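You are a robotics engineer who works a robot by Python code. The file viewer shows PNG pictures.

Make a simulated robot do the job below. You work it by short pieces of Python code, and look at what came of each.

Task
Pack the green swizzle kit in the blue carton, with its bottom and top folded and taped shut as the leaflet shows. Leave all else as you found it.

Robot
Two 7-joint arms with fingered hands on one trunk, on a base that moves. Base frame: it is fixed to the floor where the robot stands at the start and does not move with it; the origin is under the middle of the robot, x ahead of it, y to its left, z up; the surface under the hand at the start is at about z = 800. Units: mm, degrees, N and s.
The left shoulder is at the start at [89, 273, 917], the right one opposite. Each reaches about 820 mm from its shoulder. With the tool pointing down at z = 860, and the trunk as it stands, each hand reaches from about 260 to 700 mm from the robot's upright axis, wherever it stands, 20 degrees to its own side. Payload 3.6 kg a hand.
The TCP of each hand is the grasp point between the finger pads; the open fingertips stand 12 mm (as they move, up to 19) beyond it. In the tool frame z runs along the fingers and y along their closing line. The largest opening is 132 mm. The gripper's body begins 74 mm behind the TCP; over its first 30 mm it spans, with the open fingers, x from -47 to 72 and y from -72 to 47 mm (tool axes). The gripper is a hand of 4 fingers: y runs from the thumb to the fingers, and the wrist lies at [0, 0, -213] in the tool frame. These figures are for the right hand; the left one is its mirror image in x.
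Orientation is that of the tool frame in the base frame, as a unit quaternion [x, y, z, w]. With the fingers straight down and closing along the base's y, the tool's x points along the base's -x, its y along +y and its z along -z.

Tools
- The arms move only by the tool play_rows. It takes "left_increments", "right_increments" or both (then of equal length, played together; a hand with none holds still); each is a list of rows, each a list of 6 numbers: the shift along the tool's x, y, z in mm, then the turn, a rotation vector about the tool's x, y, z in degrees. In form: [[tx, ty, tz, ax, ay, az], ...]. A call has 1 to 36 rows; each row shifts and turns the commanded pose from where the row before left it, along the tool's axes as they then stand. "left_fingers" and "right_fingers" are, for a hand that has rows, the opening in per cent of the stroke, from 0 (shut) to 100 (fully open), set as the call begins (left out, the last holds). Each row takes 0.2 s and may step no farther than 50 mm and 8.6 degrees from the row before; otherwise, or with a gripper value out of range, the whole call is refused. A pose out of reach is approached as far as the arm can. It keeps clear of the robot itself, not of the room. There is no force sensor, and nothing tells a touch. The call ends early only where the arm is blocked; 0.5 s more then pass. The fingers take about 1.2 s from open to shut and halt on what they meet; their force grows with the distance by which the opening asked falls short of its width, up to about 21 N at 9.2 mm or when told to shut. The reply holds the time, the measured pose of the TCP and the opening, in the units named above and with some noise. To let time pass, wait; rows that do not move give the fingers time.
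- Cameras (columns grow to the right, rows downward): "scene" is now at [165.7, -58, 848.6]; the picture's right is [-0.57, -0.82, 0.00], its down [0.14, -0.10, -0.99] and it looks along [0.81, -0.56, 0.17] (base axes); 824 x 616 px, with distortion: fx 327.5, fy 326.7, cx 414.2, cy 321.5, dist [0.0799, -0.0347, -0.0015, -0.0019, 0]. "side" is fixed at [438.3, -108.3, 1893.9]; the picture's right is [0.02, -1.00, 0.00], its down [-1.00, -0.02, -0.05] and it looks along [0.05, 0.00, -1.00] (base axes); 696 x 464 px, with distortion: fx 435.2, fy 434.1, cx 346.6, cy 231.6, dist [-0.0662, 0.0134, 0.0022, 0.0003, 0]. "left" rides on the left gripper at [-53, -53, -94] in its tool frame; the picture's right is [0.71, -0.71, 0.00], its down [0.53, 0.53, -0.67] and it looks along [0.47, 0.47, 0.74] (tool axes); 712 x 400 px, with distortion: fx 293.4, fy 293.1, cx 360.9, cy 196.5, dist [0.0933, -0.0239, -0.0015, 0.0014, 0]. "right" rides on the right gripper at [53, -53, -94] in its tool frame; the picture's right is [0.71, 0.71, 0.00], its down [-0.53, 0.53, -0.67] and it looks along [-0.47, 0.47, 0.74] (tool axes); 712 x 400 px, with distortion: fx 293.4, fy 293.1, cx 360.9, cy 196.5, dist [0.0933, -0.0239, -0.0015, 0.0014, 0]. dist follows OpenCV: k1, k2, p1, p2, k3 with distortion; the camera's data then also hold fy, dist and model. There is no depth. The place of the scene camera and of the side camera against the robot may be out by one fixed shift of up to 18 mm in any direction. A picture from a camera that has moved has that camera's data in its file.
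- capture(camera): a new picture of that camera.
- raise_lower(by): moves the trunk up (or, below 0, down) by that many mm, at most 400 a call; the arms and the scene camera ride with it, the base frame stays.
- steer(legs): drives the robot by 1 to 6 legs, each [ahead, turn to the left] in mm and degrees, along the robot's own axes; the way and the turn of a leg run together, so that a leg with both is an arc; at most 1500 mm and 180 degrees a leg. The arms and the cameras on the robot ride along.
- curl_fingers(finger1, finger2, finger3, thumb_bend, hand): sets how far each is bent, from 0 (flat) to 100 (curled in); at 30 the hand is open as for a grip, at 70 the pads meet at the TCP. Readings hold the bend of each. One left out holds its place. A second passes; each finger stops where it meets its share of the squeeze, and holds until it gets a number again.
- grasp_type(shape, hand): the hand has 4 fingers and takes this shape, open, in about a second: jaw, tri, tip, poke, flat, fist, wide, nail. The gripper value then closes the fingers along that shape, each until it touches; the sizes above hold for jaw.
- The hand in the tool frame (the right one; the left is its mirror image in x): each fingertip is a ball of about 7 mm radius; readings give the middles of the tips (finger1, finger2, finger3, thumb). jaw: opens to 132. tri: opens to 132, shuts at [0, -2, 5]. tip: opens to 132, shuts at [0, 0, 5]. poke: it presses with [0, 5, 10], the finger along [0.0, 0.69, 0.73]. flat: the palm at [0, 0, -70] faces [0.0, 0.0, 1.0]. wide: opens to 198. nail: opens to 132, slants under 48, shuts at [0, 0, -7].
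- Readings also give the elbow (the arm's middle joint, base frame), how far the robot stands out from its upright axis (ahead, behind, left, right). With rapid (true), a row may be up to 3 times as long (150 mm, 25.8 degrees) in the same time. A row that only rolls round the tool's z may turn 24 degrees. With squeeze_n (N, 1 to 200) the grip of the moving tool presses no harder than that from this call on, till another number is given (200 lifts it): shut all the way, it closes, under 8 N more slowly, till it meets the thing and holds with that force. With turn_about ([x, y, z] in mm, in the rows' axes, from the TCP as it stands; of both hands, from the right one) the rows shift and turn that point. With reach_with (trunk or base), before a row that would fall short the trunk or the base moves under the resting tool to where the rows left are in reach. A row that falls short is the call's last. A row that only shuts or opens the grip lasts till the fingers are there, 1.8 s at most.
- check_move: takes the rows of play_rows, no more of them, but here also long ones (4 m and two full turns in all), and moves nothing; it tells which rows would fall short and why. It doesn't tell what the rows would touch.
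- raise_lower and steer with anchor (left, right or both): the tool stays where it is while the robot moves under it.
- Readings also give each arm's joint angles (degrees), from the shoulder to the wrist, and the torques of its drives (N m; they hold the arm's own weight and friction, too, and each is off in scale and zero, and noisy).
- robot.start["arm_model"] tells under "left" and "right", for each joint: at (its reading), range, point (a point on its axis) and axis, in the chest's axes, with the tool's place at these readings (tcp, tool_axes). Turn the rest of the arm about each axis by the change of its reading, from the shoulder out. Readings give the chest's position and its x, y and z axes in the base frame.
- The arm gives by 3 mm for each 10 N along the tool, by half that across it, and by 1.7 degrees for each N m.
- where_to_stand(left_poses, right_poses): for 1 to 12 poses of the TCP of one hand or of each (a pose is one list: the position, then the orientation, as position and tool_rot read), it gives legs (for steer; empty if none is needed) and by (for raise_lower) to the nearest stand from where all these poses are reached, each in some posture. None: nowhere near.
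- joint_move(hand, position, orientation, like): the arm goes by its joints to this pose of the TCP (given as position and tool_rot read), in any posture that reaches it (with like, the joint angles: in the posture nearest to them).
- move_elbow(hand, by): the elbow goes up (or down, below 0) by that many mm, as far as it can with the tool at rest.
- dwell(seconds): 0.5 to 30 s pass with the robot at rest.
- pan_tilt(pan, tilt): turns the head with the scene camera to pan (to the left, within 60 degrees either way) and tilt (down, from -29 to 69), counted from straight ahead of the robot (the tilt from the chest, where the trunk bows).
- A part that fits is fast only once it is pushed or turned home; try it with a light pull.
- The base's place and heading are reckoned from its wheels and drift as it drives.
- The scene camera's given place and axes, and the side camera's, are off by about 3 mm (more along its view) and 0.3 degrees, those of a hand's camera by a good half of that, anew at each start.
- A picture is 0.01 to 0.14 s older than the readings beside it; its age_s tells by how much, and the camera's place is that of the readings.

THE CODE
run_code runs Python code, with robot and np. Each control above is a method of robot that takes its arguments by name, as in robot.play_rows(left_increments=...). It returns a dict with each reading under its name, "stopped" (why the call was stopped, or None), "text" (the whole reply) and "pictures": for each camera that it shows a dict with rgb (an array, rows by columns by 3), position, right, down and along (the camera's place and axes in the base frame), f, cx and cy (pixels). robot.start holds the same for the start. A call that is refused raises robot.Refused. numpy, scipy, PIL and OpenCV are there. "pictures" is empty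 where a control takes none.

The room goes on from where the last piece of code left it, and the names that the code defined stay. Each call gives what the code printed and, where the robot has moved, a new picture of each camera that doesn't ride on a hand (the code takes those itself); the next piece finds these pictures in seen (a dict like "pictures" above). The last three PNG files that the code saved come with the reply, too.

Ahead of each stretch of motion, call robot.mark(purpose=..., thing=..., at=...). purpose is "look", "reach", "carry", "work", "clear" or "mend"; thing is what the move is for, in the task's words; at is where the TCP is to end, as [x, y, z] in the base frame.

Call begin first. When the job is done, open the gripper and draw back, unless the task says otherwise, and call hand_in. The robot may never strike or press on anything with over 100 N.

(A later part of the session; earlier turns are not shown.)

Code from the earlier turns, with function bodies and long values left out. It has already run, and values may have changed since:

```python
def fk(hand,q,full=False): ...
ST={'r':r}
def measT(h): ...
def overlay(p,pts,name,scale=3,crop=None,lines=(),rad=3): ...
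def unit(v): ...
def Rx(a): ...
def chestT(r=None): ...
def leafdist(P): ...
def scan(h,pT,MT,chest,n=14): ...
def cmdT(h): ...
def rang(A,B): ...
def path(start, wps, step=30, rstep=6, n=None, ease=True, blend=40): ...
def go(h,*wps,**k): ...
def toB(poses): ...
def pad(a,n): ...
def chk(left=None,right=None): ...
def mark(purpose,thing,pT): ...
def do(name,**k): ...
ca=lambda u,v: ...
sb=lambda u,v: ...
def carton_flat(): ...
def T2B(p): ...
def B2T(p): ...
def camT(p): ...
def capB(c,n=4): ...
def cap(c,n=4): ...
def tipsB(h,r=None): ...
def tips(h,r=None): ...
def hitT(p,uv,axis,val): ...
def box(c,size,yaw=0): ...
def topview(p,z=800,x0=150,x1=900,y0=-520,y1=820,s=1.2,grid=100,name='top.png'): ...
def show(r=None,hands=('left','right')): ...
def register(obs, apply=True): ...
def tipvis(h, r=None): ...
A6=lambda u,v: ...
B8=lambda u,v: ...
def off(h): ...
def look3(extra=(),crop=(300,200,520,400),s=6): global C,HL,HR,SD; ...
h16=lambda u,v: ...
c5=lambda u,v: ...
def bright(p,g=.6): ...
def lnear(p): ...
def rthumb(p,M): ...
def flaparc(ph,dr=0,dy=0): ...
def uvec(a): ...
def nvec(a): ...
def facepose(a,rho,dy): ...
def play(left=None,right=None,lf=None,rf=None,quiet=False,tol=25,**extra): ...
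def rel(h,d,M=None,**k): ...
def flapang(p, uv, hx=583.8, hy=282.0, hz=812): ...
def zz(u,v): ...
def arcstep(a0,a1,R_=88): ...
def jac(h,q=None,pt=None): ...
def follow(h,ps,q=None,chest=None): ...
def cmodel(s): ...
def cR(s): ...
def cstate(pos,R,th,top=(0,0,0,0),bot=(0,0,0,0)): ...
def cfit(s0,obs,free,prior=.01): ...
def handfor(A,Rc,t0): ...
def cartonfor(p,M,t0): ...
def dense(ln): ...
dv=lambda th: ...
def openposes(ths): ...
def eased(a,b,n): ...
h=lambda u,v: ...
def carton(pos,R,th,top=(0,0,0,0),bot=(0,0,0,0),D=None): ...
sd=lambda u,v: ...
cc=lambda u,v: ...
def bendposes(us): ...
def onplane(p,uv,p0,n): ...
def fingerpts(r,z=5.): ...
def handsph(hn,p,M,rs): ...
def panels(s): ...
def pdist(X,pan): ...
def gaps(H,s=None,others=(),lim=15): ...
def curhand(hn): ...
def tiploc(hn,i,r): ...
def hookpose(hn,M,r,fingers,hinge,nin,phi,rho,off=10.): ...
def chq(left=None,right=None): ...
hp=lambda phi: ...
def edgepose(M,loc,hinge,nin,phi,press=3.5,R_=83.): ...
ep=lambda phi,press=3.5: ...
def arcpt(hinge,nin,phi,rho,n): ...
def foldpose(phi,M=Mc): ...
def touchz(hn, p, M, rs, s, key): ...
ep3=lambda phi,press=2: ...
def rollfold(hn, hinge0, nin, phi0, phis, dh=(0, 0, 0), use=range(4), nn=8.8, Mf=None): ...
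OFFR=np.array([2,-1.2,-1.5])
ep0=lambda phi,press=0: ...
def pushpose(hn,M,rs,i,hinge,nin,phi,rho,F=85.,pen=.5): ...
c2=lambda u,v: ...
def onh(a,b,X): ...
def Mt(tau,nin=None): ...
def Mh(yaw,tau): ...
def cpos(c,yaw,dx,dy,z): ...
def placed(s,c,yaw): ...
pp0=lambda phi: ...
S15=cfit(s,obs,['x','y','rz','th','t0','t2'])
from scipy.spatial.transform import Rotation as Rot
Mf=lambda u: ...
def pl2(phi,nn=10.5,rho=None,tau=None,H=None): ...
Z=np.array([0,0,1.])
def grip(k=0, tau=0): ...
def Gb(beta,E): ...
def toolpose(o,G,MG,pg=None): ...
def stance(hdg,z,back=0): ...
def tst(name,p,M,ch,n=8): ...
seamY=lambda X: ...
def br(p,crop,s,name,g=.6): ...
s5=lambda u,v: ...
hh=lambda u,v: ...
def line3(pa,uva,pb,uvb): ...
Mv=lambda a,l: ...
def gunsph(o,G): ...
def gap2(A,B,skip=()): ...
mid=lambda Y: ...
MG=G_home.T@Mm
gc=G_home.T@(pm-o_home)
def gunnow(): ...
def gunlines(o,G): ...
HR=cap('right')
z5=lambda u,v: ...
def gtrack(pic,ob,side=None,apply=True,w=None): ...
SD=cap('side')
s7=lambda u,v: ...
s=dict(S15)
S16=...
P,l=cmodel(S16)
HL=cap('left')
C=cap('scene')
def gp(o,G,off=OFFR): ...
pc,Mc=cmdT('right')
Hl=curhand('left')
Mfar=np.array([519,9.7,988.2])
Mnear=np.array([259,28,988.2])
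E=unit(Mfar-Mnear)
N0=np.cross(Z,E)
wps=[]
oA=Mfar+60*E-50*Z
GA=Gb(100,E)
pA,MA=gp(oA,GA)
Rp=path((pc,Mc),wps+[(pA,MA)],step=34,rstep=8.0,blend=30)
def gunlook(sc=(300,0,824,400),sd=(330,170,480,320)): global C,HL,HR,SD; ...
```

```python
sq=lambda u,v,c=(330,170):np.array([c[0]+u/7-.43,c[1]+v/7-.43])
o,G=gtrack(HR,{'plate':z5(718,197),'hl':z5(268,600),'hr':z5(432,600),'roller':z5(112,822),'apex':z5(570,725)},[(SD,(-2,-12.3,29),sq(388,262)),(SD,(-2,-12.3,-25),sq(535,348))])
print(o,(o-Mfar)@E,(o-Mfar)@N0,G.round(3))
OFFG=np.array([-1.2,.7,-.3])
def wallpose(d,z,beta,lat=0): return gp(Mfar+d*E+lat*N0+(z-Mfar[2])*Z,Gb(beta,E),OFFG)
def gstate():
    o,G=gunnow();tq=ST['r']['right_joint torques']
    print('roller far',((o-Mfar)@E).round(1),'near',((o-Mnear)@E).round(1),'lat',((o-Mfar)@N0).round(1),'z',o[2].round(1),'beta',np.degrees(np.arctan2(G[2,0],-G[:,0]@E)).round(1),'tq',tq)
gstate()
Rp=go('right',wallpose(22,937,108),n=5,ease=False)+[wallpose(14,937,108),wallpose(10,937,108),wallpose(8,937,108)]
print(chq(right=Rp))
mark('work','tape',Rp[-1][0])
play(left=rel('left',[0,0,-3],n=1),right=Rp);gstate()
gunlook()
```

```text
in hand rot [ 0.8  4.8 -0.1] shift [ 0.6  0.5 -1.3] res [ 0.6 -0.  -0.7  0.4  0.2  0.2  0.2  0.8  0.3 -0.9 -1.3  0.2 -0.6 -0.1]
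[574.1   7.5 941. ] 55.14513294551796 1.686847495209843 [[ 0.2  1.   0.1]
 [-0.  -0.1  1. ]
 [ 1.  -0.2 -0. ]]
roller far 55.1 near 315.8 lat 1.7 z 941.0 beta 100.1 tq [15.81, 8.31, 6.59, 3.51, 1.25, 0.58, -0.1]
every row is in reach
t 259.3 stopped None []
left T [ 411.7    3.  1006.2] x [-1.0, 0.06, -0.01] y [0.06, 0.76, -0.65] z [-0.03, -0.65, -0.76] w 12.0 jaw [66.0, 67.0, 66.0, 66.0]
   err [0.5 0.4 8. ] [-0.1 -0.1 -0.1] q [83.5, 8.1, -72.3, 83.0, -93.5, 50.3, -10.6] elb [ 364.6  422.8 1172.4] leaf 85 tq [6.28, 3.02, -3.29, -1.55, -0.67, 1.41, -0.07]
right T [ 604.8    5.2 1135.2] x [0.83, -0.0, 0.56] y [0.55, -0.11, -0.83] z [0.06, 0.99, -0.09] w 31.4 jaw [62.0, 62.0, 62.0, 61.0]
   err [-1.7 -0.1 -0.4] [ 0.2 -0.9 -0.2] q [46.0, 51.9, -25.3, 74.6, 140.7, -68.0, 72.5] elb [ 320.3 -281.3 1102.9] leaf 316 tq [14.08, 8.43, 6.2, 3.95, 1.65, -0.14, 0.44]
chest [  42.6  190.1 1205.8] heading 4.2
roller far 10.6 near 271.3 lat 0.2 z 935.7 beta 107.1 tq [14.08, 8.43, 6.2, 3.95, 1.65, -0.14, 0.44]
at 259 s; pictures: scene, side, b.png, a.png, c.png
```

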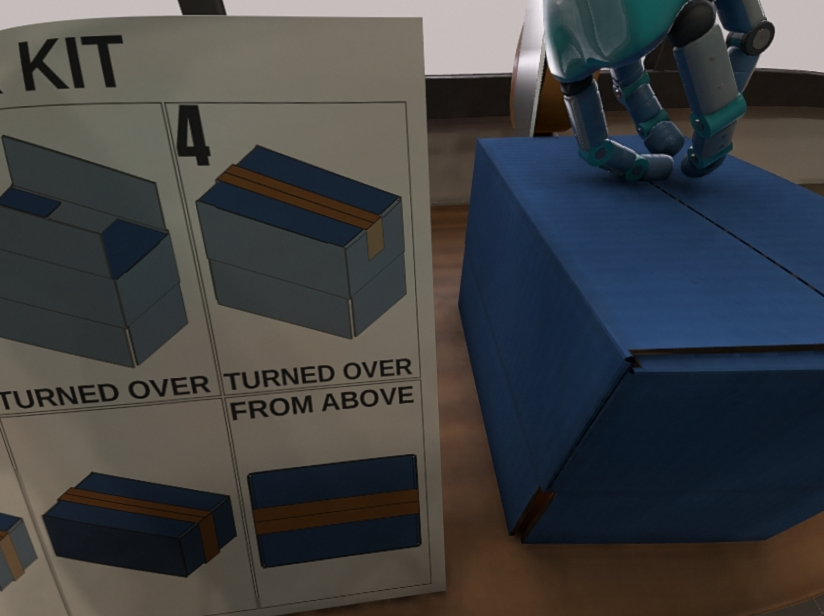

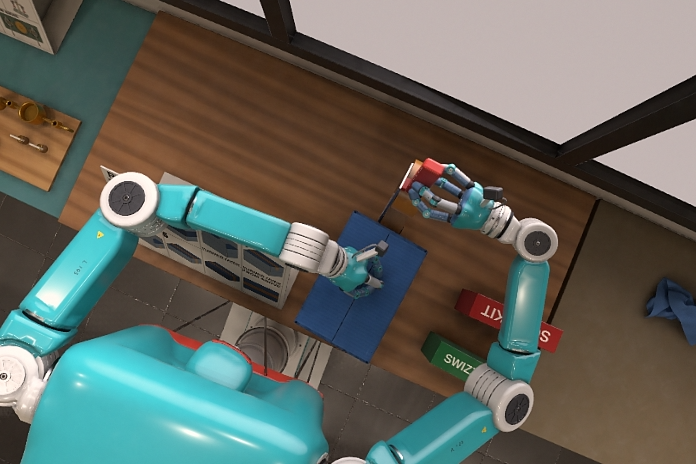

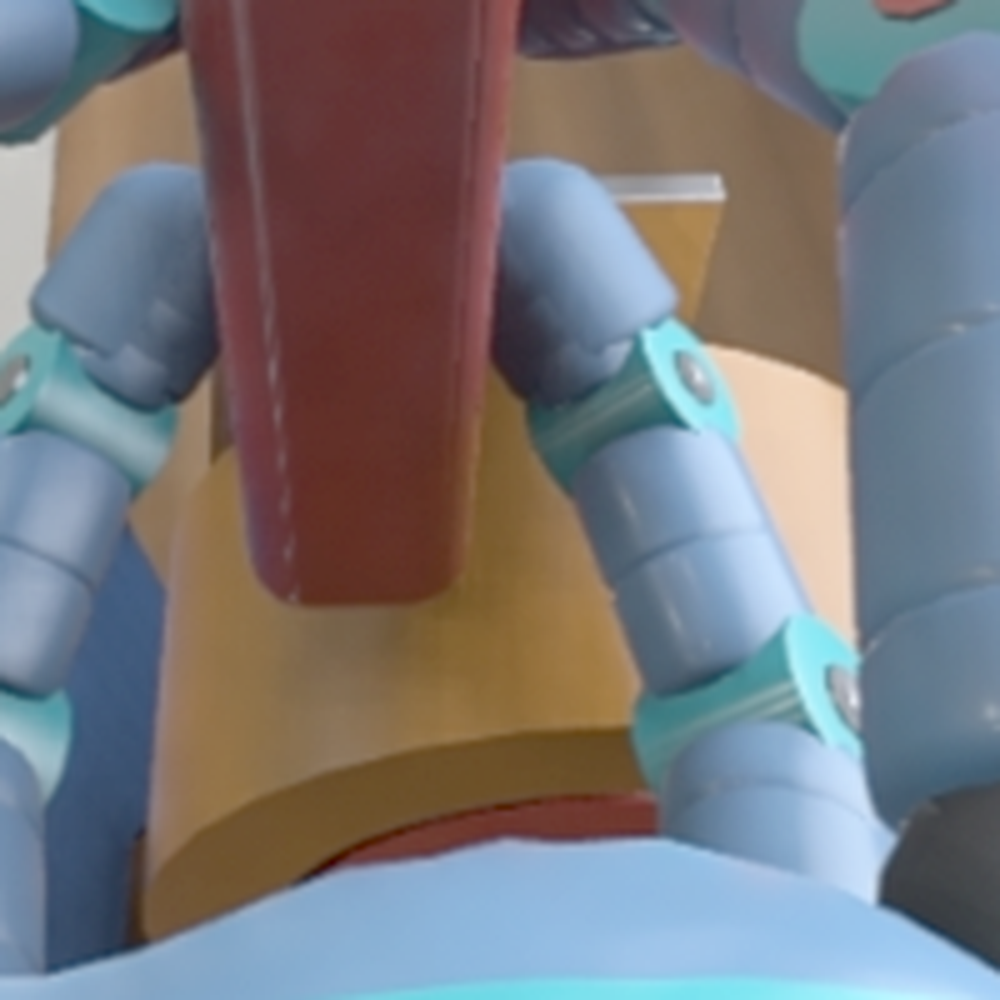

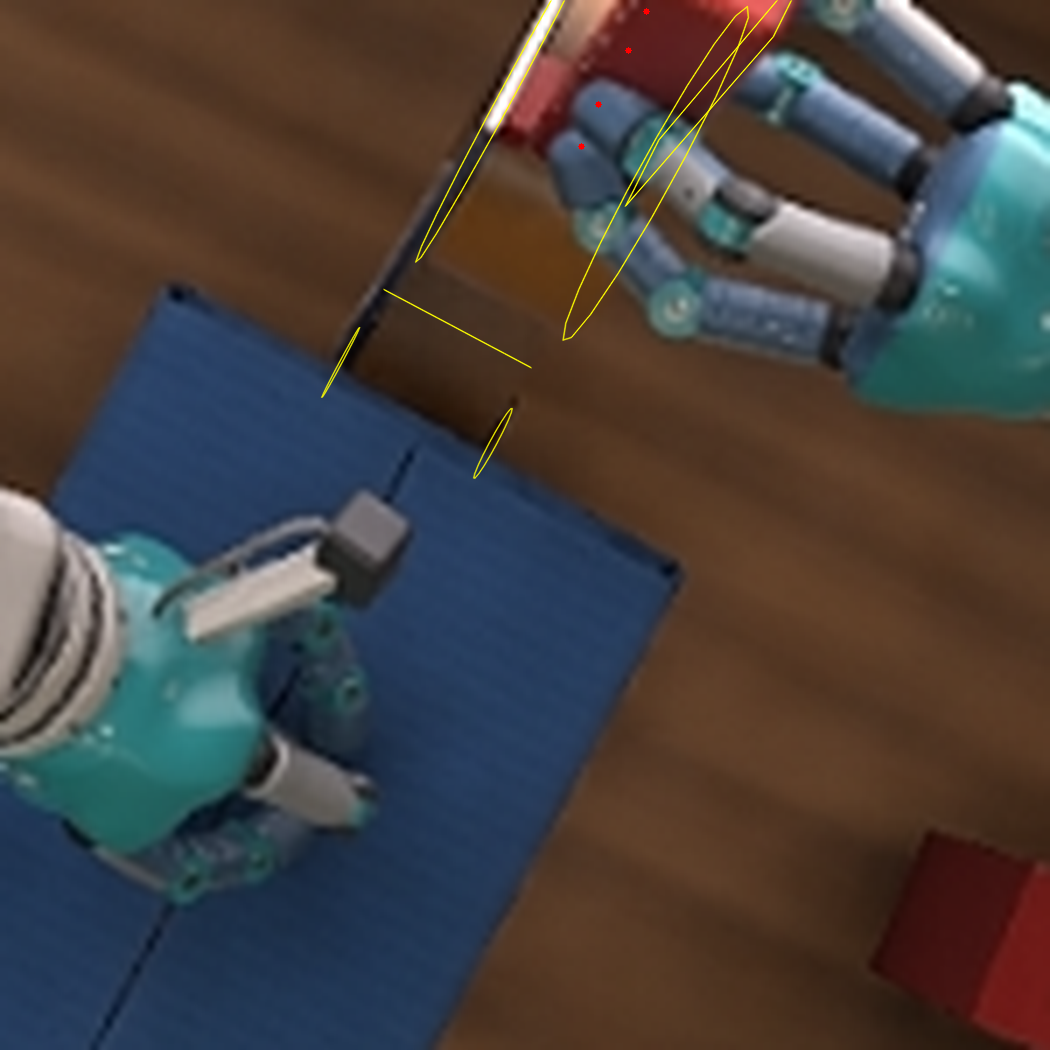

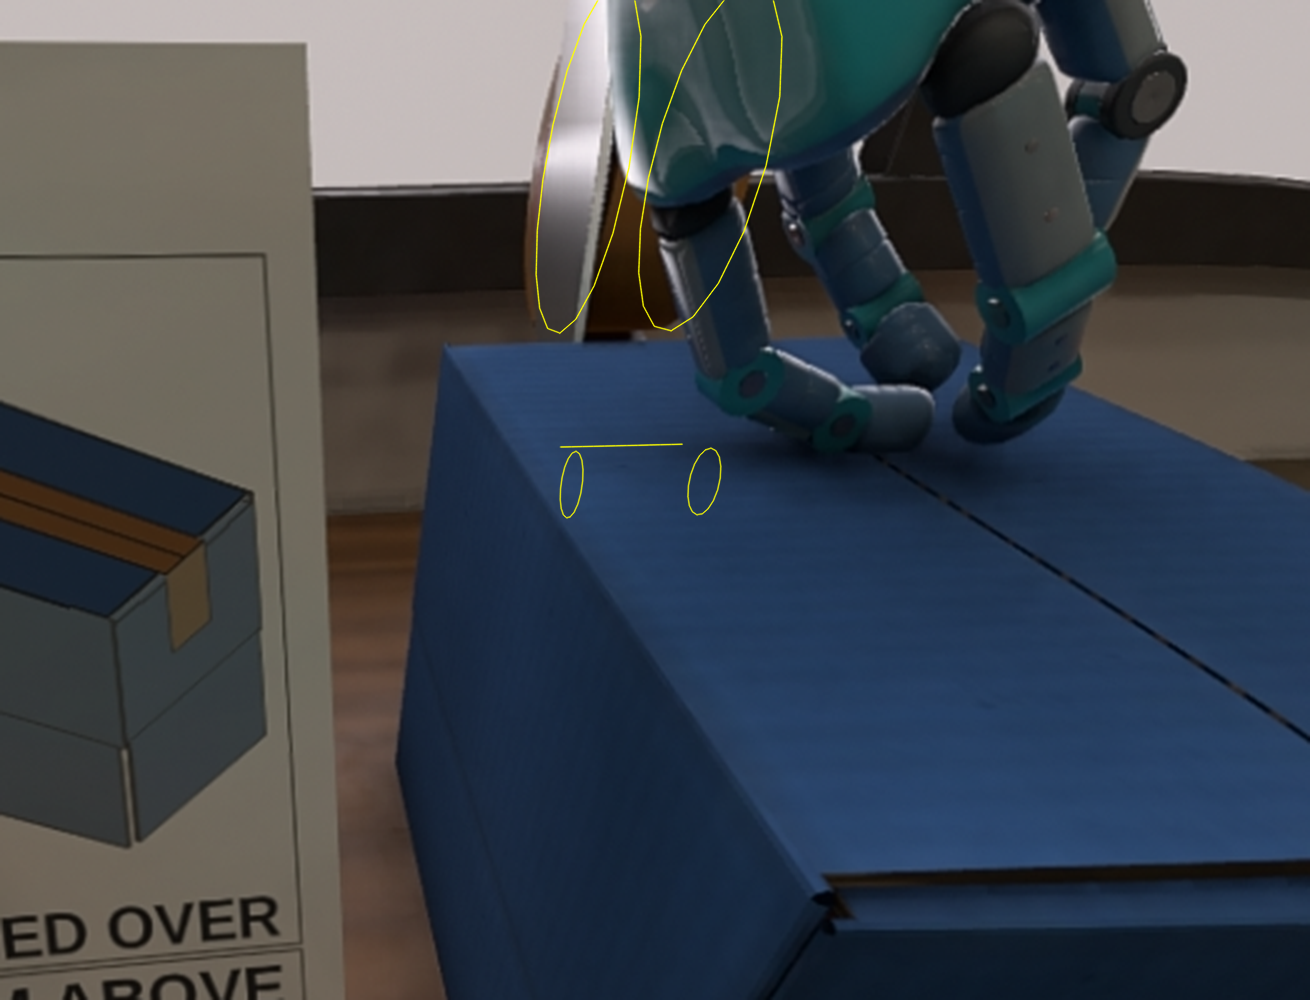

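```python
def wristM(q,tq,hn='right'):
    c,Cm=chestT();t,R,pts,axs=fk(hn,q,True);A=axs[4:7]@Cm.T
    return np.linalg.solve(A,np.array(tq[4:7]))   # moment that the drives put out, table axes
Mfree=wristM([49.4,50.9,-25.5,71.0,138.7,-68.3,67.2],[15.81,8.31,6.59,3.51,1.25,0.58,-0.1]);print(Mfree)
def gforce():
    r=ST['r'];o,G=gunnow();p,M=measT('right');w=p-213*M[:,2];Mw=wristM(r['right_joint angles'],r['right_joint torques'])
    com=o+G@[120,32,3];Mg=np.cross((com-p)/1000,[0,0,3.3]);Mg0=np.cross(Gb(100,E)@(np.array([120,32,3])-gc)/1000,[0,0,3.3])
    d=-(Mw-Mfree-(Mg-Mg0));rr=(o-w)/1000
    A=np.array([np.cross(rr,E),np.cross(rr,Z)]).T;F=np.linalg.lstsq(A,d,rcond=None)[0]
    print('force on gun: along',F[0].round(1),'up',F[1].round(1),'rest',(d-A@F).round(2));return F
gforce()
Rp=[wallpose(4,937,108),wallpose(4,937,108)]
play(right=Rp,quiet=True);gstate();gforce()
Rp=[wallpose(4,z,108) for z in (941,948,956,962,965)]
mark('work','tape',Rp[-1][0])
play(right=Rp,quiet=True);gstate();gforce();show(hands=('left',))
gunlook()
```

```text
[ 1.5 -0.2 -0.1]
force on gun: along 3.0 up 0.1 rest [-0.  0. -0.]
roller far 9.8 near 270.5 lat 1.3 z 935.9 beta 106.6 tq [13.58, 7.72, 6.04, 4.02, 1.83, -0.31, 0.63]
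force on gun: along 3.8 up -0.2 rest [-0.  0. -0.]
roller far 9.5 near 270.1 lat 0.7 z 964.4 beta 106.6 tq [14.76, 7.31, 5.9, 4.04, 1.76, -0.07, 0.67]
force on gun: along 3.5 up -0.1 rest [ 0.  -0.1  0.1]
t 261.7 stopped None []
left T [ 412.6    1.5 1006.6] x [-1.0, 0.06, -0.01] y [0.05, 0.76, -0.65] z [-0.03, -0.65, -0.76] w 12.4 jaw [66.0, 66.0, 66.0, 66.0]
   err [ 1.3 -1.1  8.4] [-0.1 -0.  -0. ] q [83.5, 8.1, -72.3, 83.0, -93.5, 50.3, -10.6] elb [ 368.1  424.8 1172. ] leaf 85 tq [6.65, 2.77, -3.86, -1.6, -0.7, 1.86, -0.01]
chest [  42.6  189.8 1205.8] heading 4.2
at 262 s; pictures: scene, side, b.png, a.png, c.png
```

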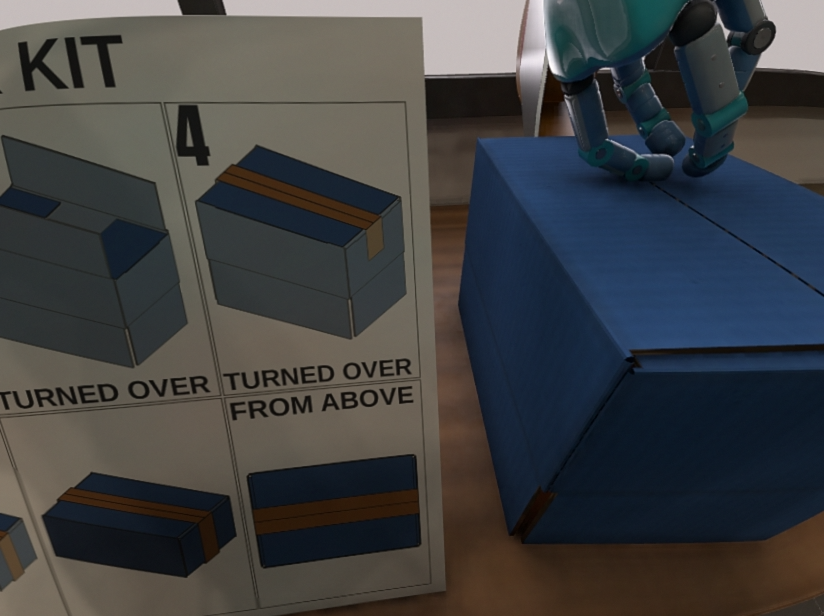

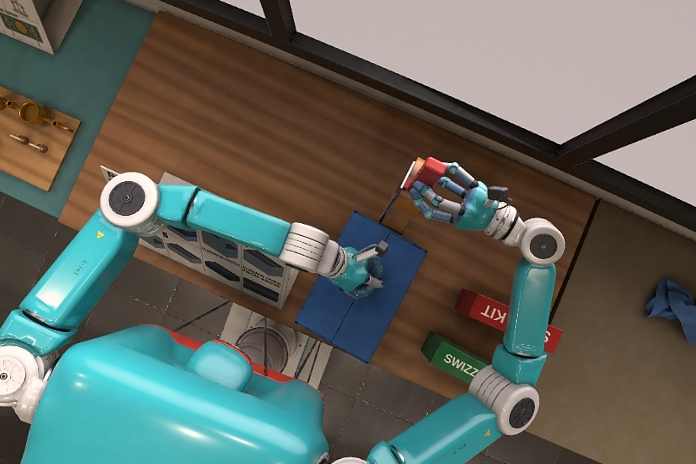

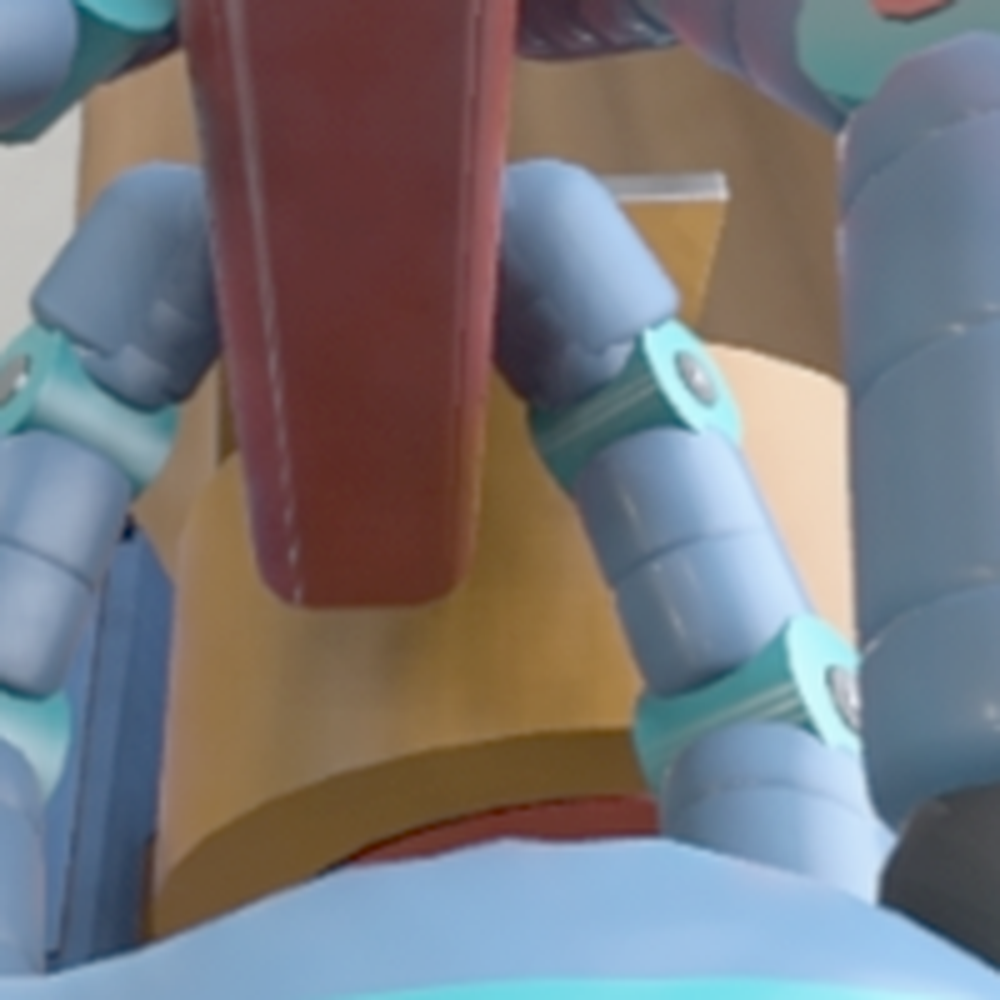

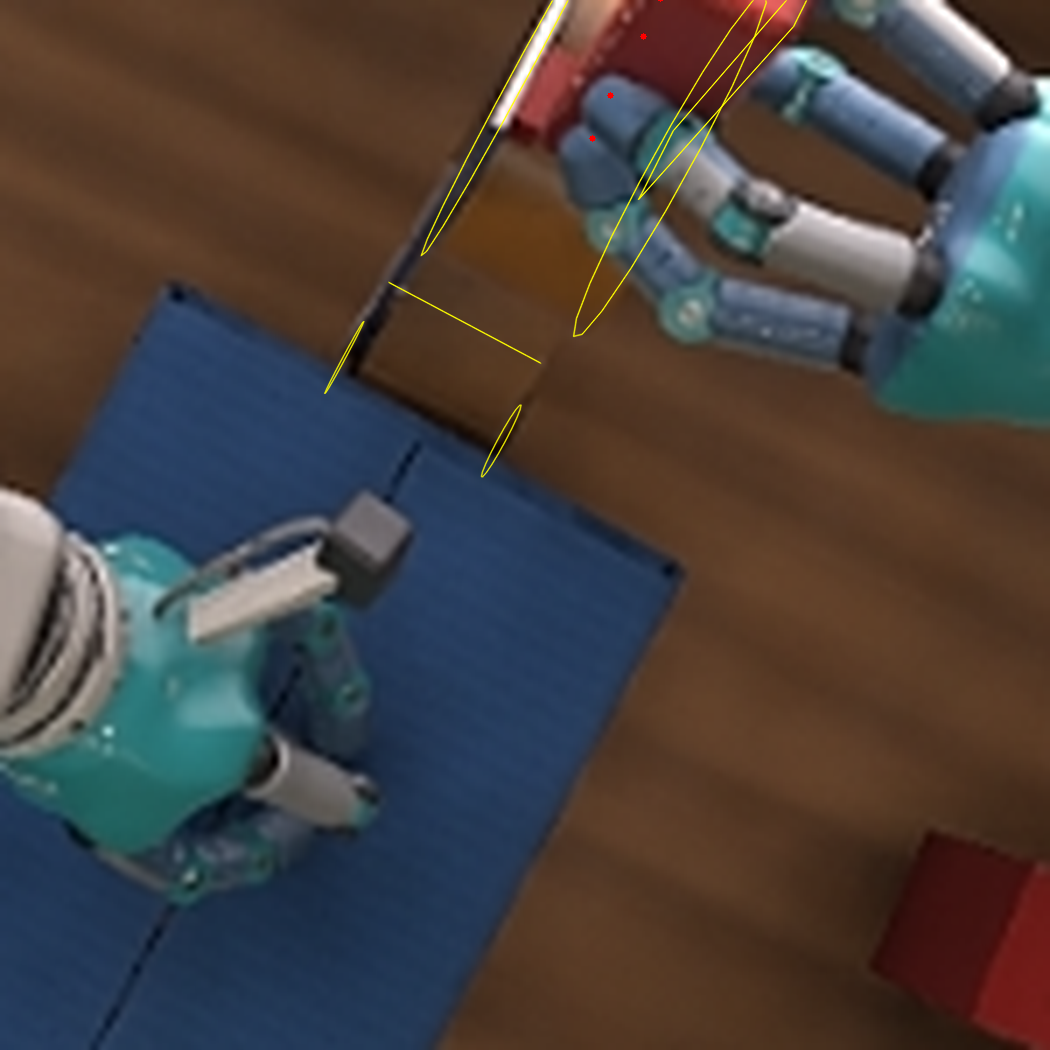

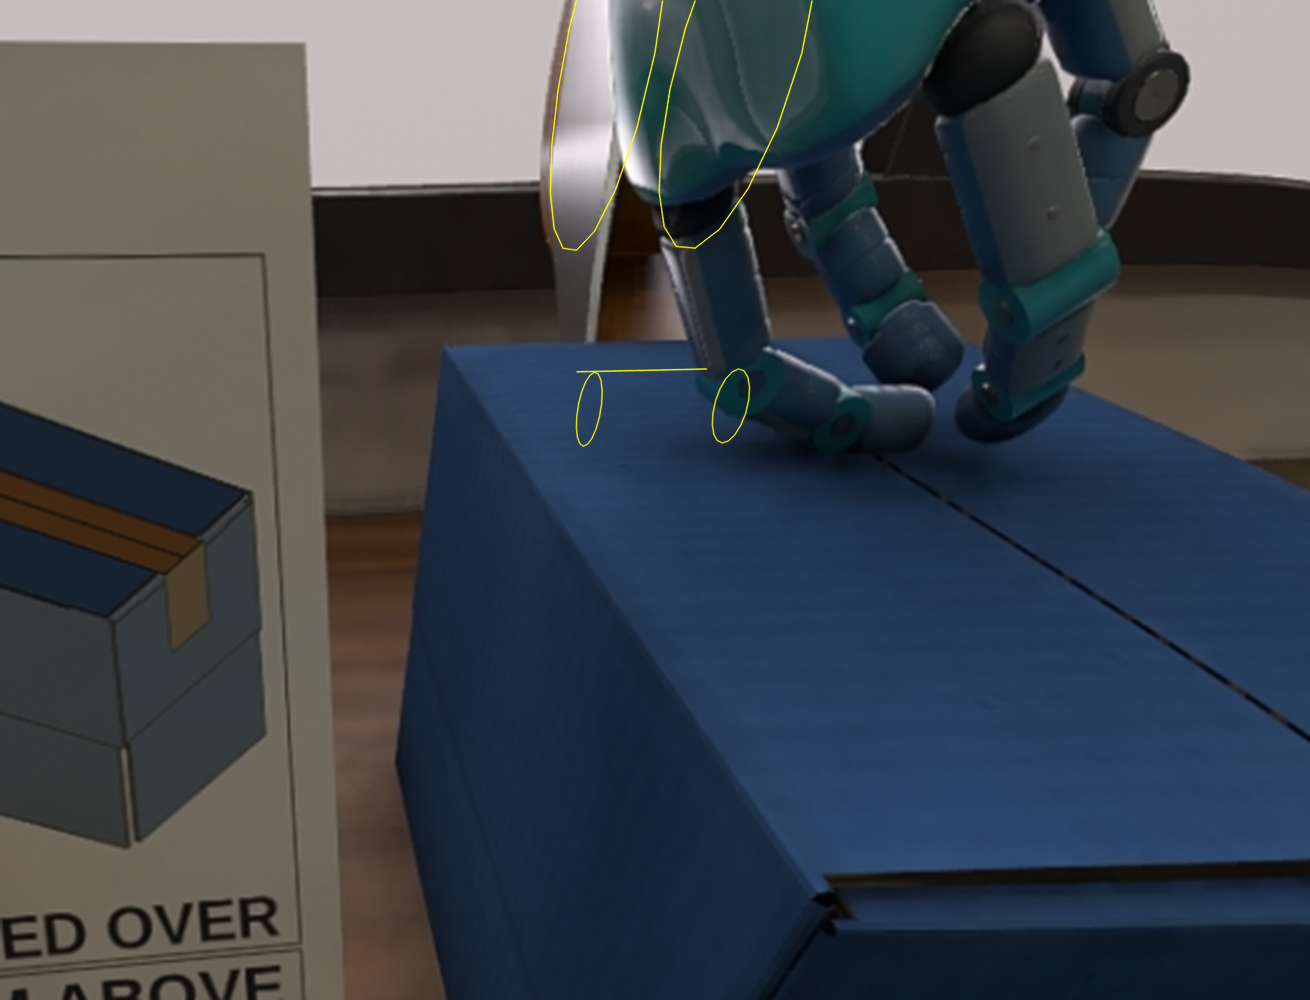

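```python
Rp=[wallpose(d,z,b) for d,z,b in ((4,970,108),(4,978,108),(4,986,108),(3.5,992,108),(1.5,996,108),(-3,997.5,108),(-10,997.5,108),(-18,997.5,108),(-26,997.5,108),(-31,997.5,108))]
Hl=curhand('left');p,M=Rp[-1];G=M@MG.T;print(gap2(gunsph(p-G@gc,G),Hl),gap2(handsph('right',p,M,20),Hl),chq(right=Rp))
mark('work','tape',Rp[-1][0])
play(right=Rp,quiet=True);gstate();gforce();show(hands=('left',))
gunlook();br(HL,(0,0,400,260),3,'b.png',.7)
```

```text
(27.6, 'roller', 'f1.3') (58.3, 'f3.4', 'cam') every row is in reach
roller far -11.6 near 249.0 lat 2.4 z 1001.1 beta 103.8 tq [5.45, 6.0, 0.17, 4.82, 1.03, -3.23, 1.91]
force on gun: along 13.8 up 13.1 rest [ 0. -0.  0.]
t 264.2 stopped None []
left T [ 412.6    2.1 1006.2] x [-1.0, 0.06, -0.01] y [0.05, 0.76, -0.65] z [-0.03, -0.65, -0.76] w 11.8 jaw [66.0, 66.0, 66.0, 66.0]
   err [ 1.4 -0.5  8. ] [-0.3  0.1  0.1] q [83.6, 8.2, -72.1, 83.2, -93.4, 50.3, -10.5] elb [ 368.6  426.  1170.3] leaf 85 tq [6.29, 3.07, -3.15, -1.51, -0.79, 1.59, -0.08]
chest [  42.9  189.7 1204.1] heading 4.2
at 264 s; pictures: scene, side, a.png, c.png, b.png
```

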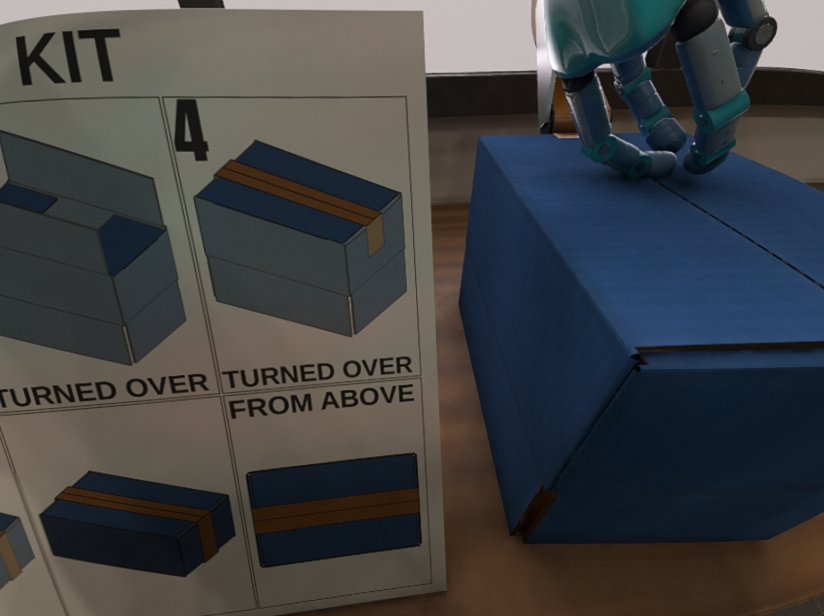

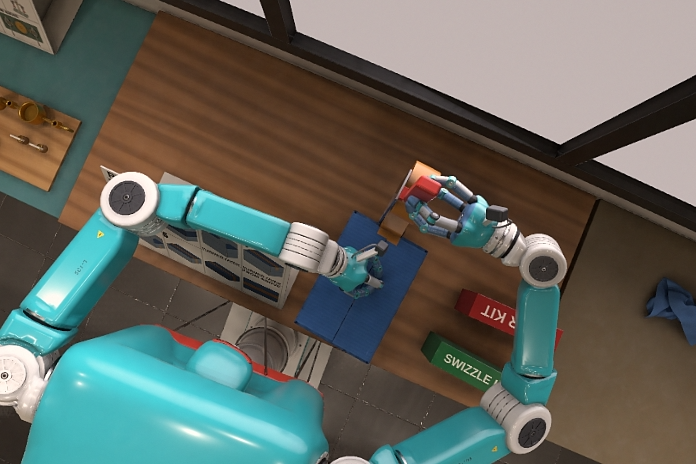

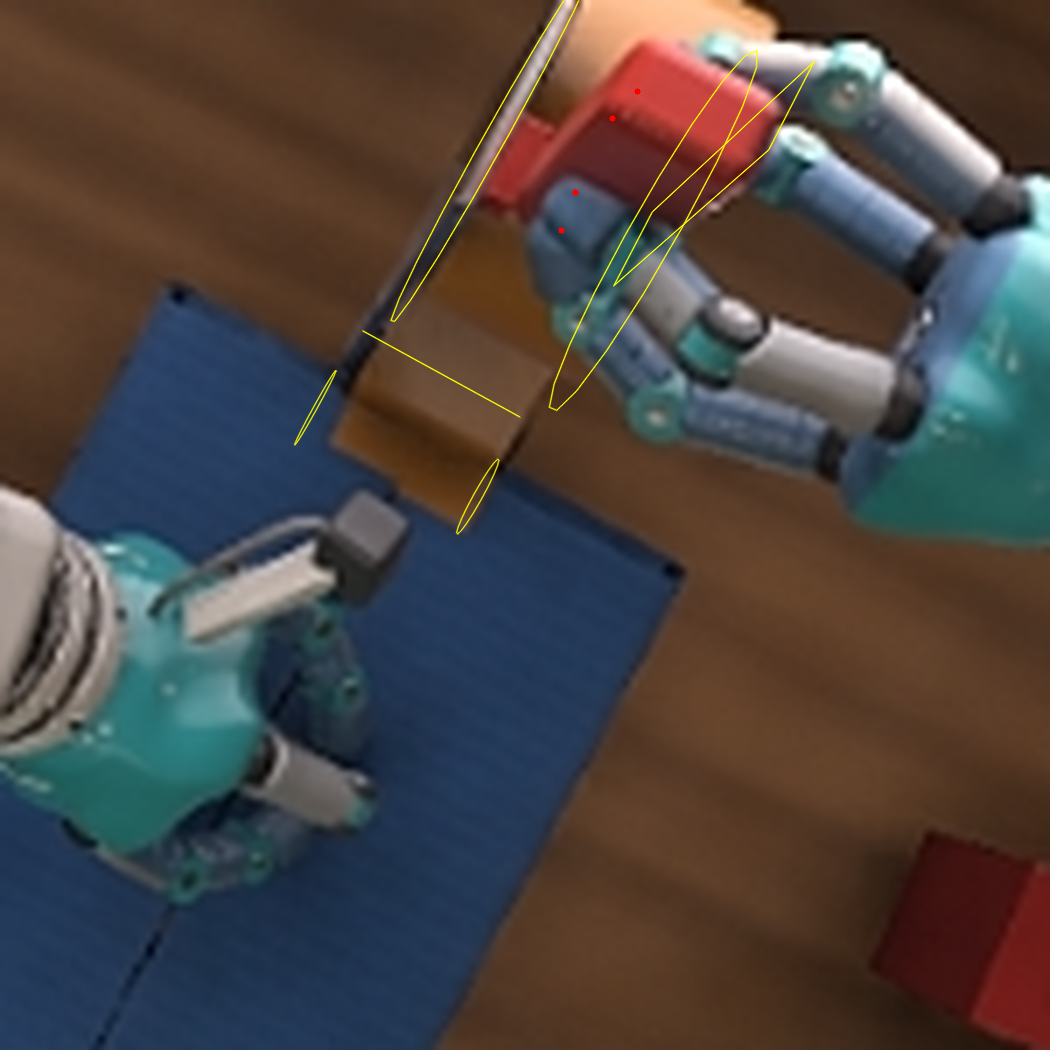

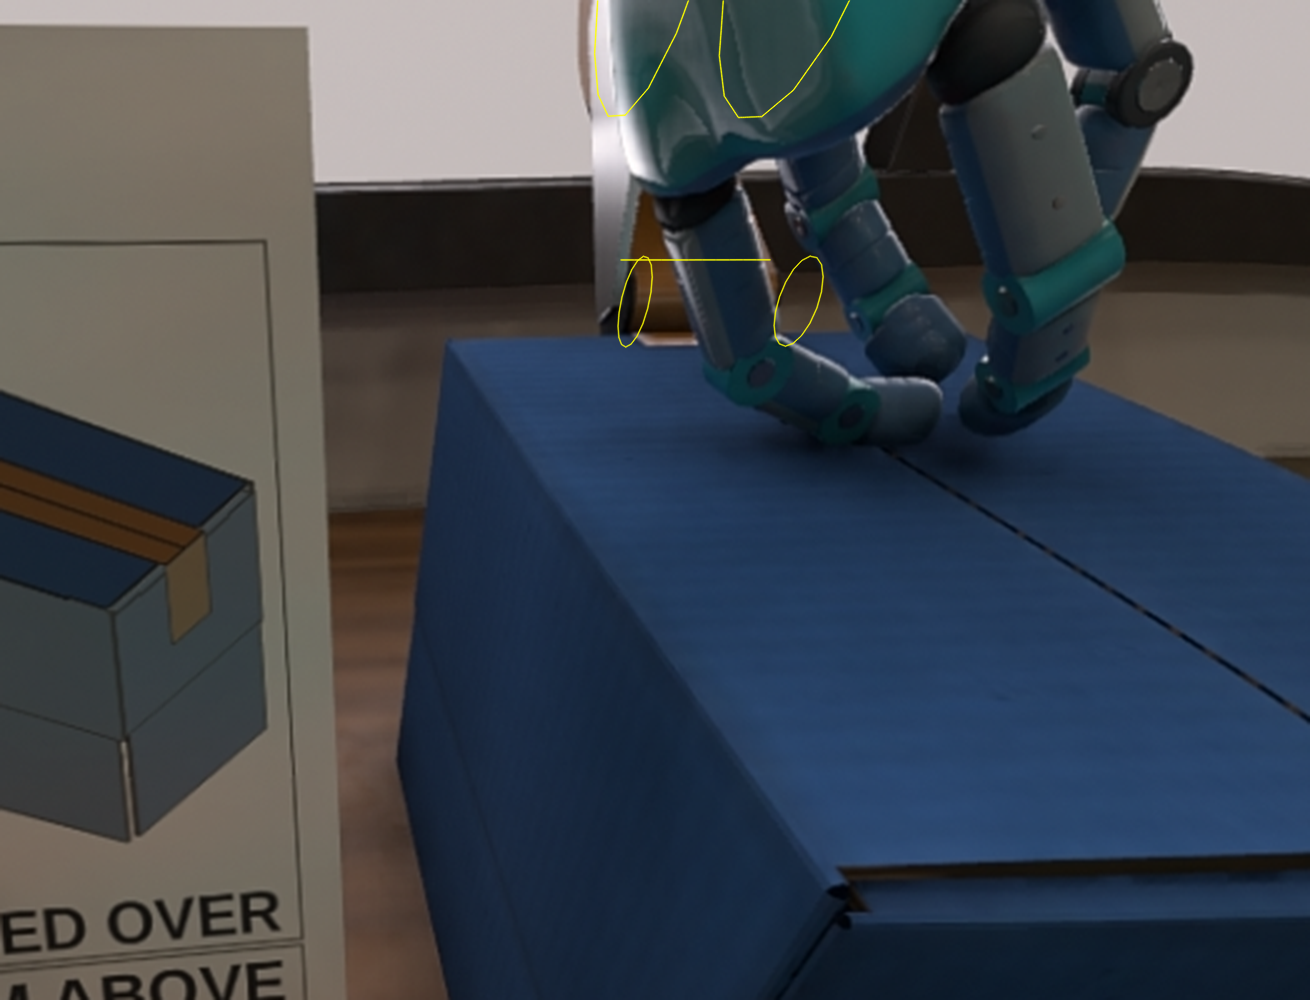

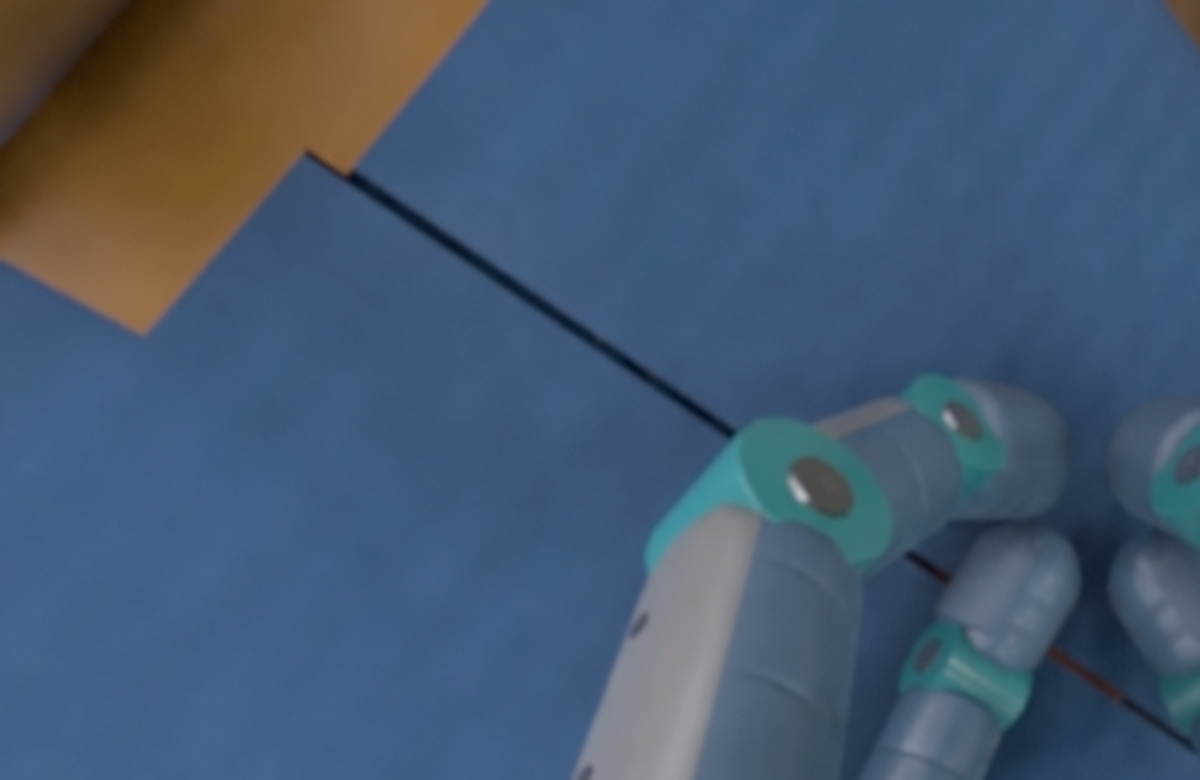

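```python
br(HR,(290,150,490,350),5,'b.png',.6);show(hands=('right',))
br(SD,(365,195,425,255),16,'a.png',.6)
print([onplane(HL,np.array(uv)/3,[0,0,990],Z).round(1) for uv in ((145,335),(0,262),(307,152),(350,175),(490,0))],Mfar)
```

```text
t 264.2 stopped None []
right T [ 570.7    6.4 1204.6] x [0.8, -0.02, 0.6] y [0.6, -0.11, -0.79] z [0.08, 0.99, -0.07] w 32.5 jaw [63.0, 61.0, 63.0, 60.0]
   err [ 3.2 -1.6  8.5] [ 0.6 -4.3 -0.9] q [45.6, 59.6, -22.2, 88.1, 143.1, -61.4, 79.2] elb [ 301.5 -310.5 1128.3] leaf 318 tq [5.45, 6.0, 0.17, 4.82, 1.03, -3.23, 1.91]
chest [  42.9  189.7 1204.1] heading 4.2
[array([500.8,  35. , 990. ]), array([510.7,  34.8, 990. ]), array([499.1,  12.2, 990. ]), array([495.7,  11.9, 990. ]), array([494.5, -11.2, 990. ])] [519.    9.7 988.2]
at 264 s; pictures: b.png, a.png
```

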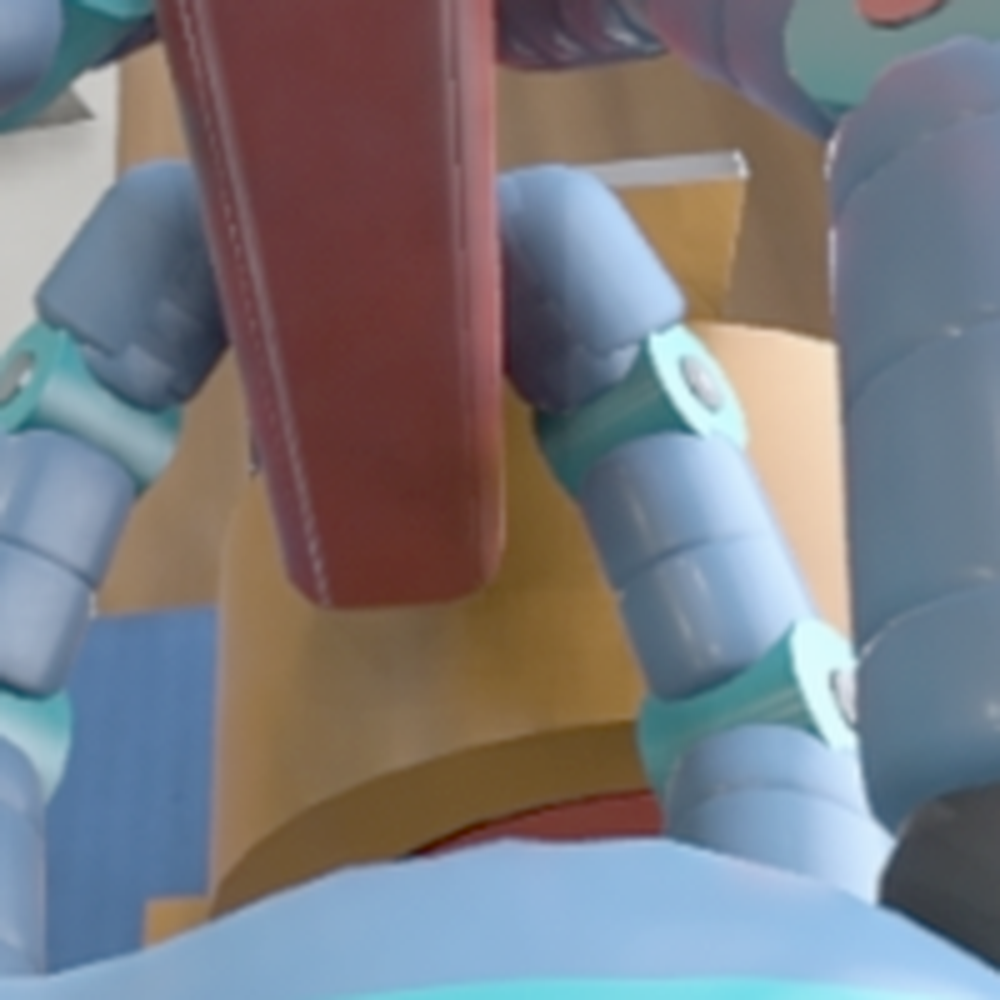

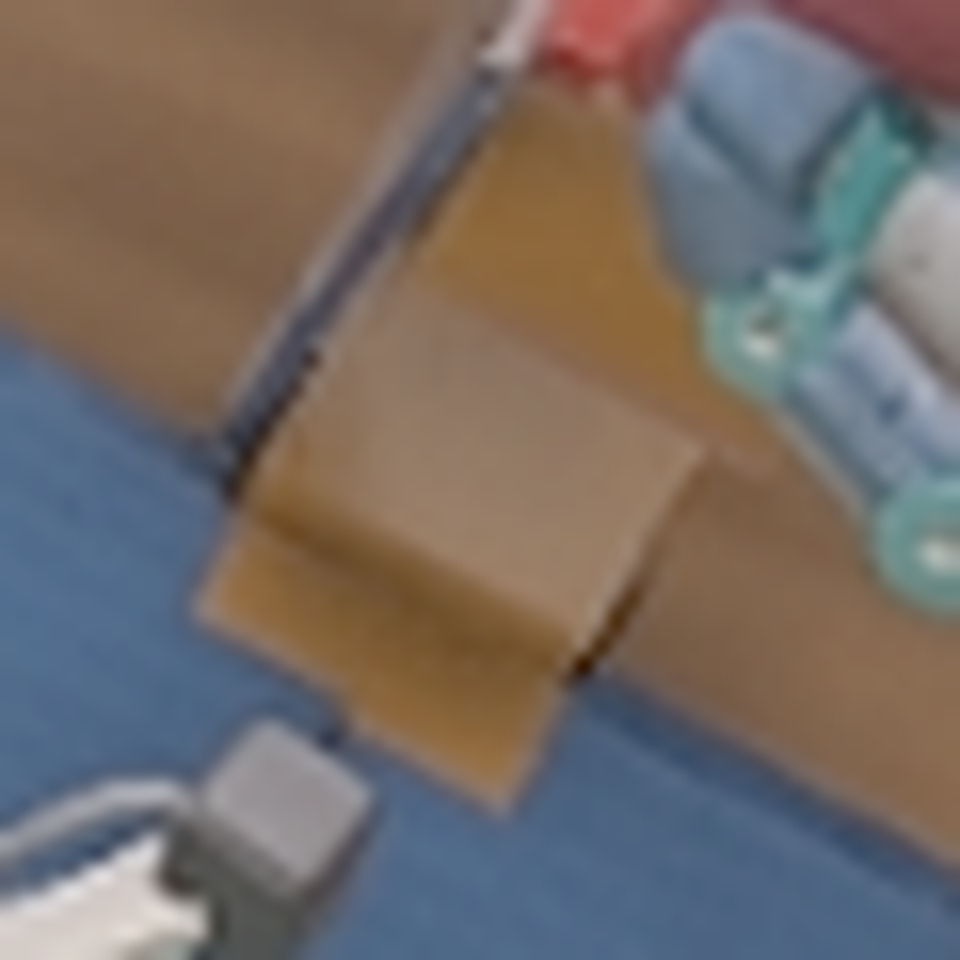

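```python
MG1,gc1=MG.copy(),gc.copy()
s16=lambda u,v:np.array([365+u/16-.47,195+v/16-.47])
o,G=gtrack(HR,{'plate':z5(745,177),'hl':z5(308,607),'hr':z5(472,598),'apex':z5(620,724)},[(SD,(-2,-12.3,29),s16(228,492)),(SD,(-2,-12.3,-26),s16(584,684))],apply=False)
print(o,(o-Mfar)@E,(o-Mfar)@N0,G.round(3),np.degrees(np.arctan2(G[2,0],-G[:,0]@E)))
```

```text
in hand rot [ 0.4  2.7 -6.6] shift [-1.8 -0.8  0.7] res [ 0.9  0.1 -0.8  0.9  0.2  0.6  0.4 -1.7 -0.7 -0.2  0.6  0.5]
[528.7   5.  993. ] 9.961228145216968 -3.960428615523472 [[ 0.1  1.   0.1]
 [ 0.  -0.1  1. ]
 [ 1.  -0.1 -0. ]] 97.27894366393707
at 264 s; pictures: none, as the robot has not moved
```

```python
p,M=measT('right');MGl,gcl=G.T@M,G.T@(p-o)
from scipy.spatial.transform import Slerp
MG=Slerp([0,1],Rot.from_matrix([MG1,MGl]))(.5).as_matrix();gc=(gc1+gcl)/2+[-1,0,0];print(gc1,gcl)
Rp=go('right',wallpose(5,994.5,94),n=6)
print([p.round().tolist() for p,M in Rp])
mark('mend','tape',Rp[-1][0])
play(right=Rp,quiet=True);gstate();gforce();show(hands=('right',))
gunlook();br(SD,(365,195,425,255),16,'a.png',.6);br(HL,(0,0,400,260),2,'c.png',.7)
```

```text
[212.8  13.2   2.3] [215.3  14.7   0.4]
[[566.0, 8.0, 1197.0], [564.0, 8.0, 1199.0], [561.0, 8.0, 1201.0], [558.0, 8.0, 1203.0], [555.0, 8.0, 1205.0], [554.0, 8.0, 1206.0]]
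roller far 8.2 near 268.8 lat -1.5 z 995.3 beta 93.1 tq [11.31, 7.77, 5.9, 2.54, 1.3, -0.06, 0.42]
force on gun: along 3.3 up 2.0 rest [-0.   0.1 -0.1]
t 265.9 stopped None []
right T [ 552.7    6.7 1207.2] x [0.71, -0.0, 0.7] y [0.7, -0.1, -0.71] z [0.07, 0.99, -0.07] w 32.2 jaw [63.0, 61.0, 63.0, 60.0]
   err [-1.3 -1.3  0.9] [ 0.1 -0.9  0.1] q [42.4, 60.3, -19.0, 93.1, 141.7, -59.9, 74.6] elb [ 290.1 -318.4 1122.1] leaf 310 tq [11.31, 7.77, 5.9, 2.54, 1.3, -0.06, 0.42]
chest [  42.3  189.3 1204.5] heading 4.2
at 266 s; pictures: scene, side, b.png, a.png, c.png
```

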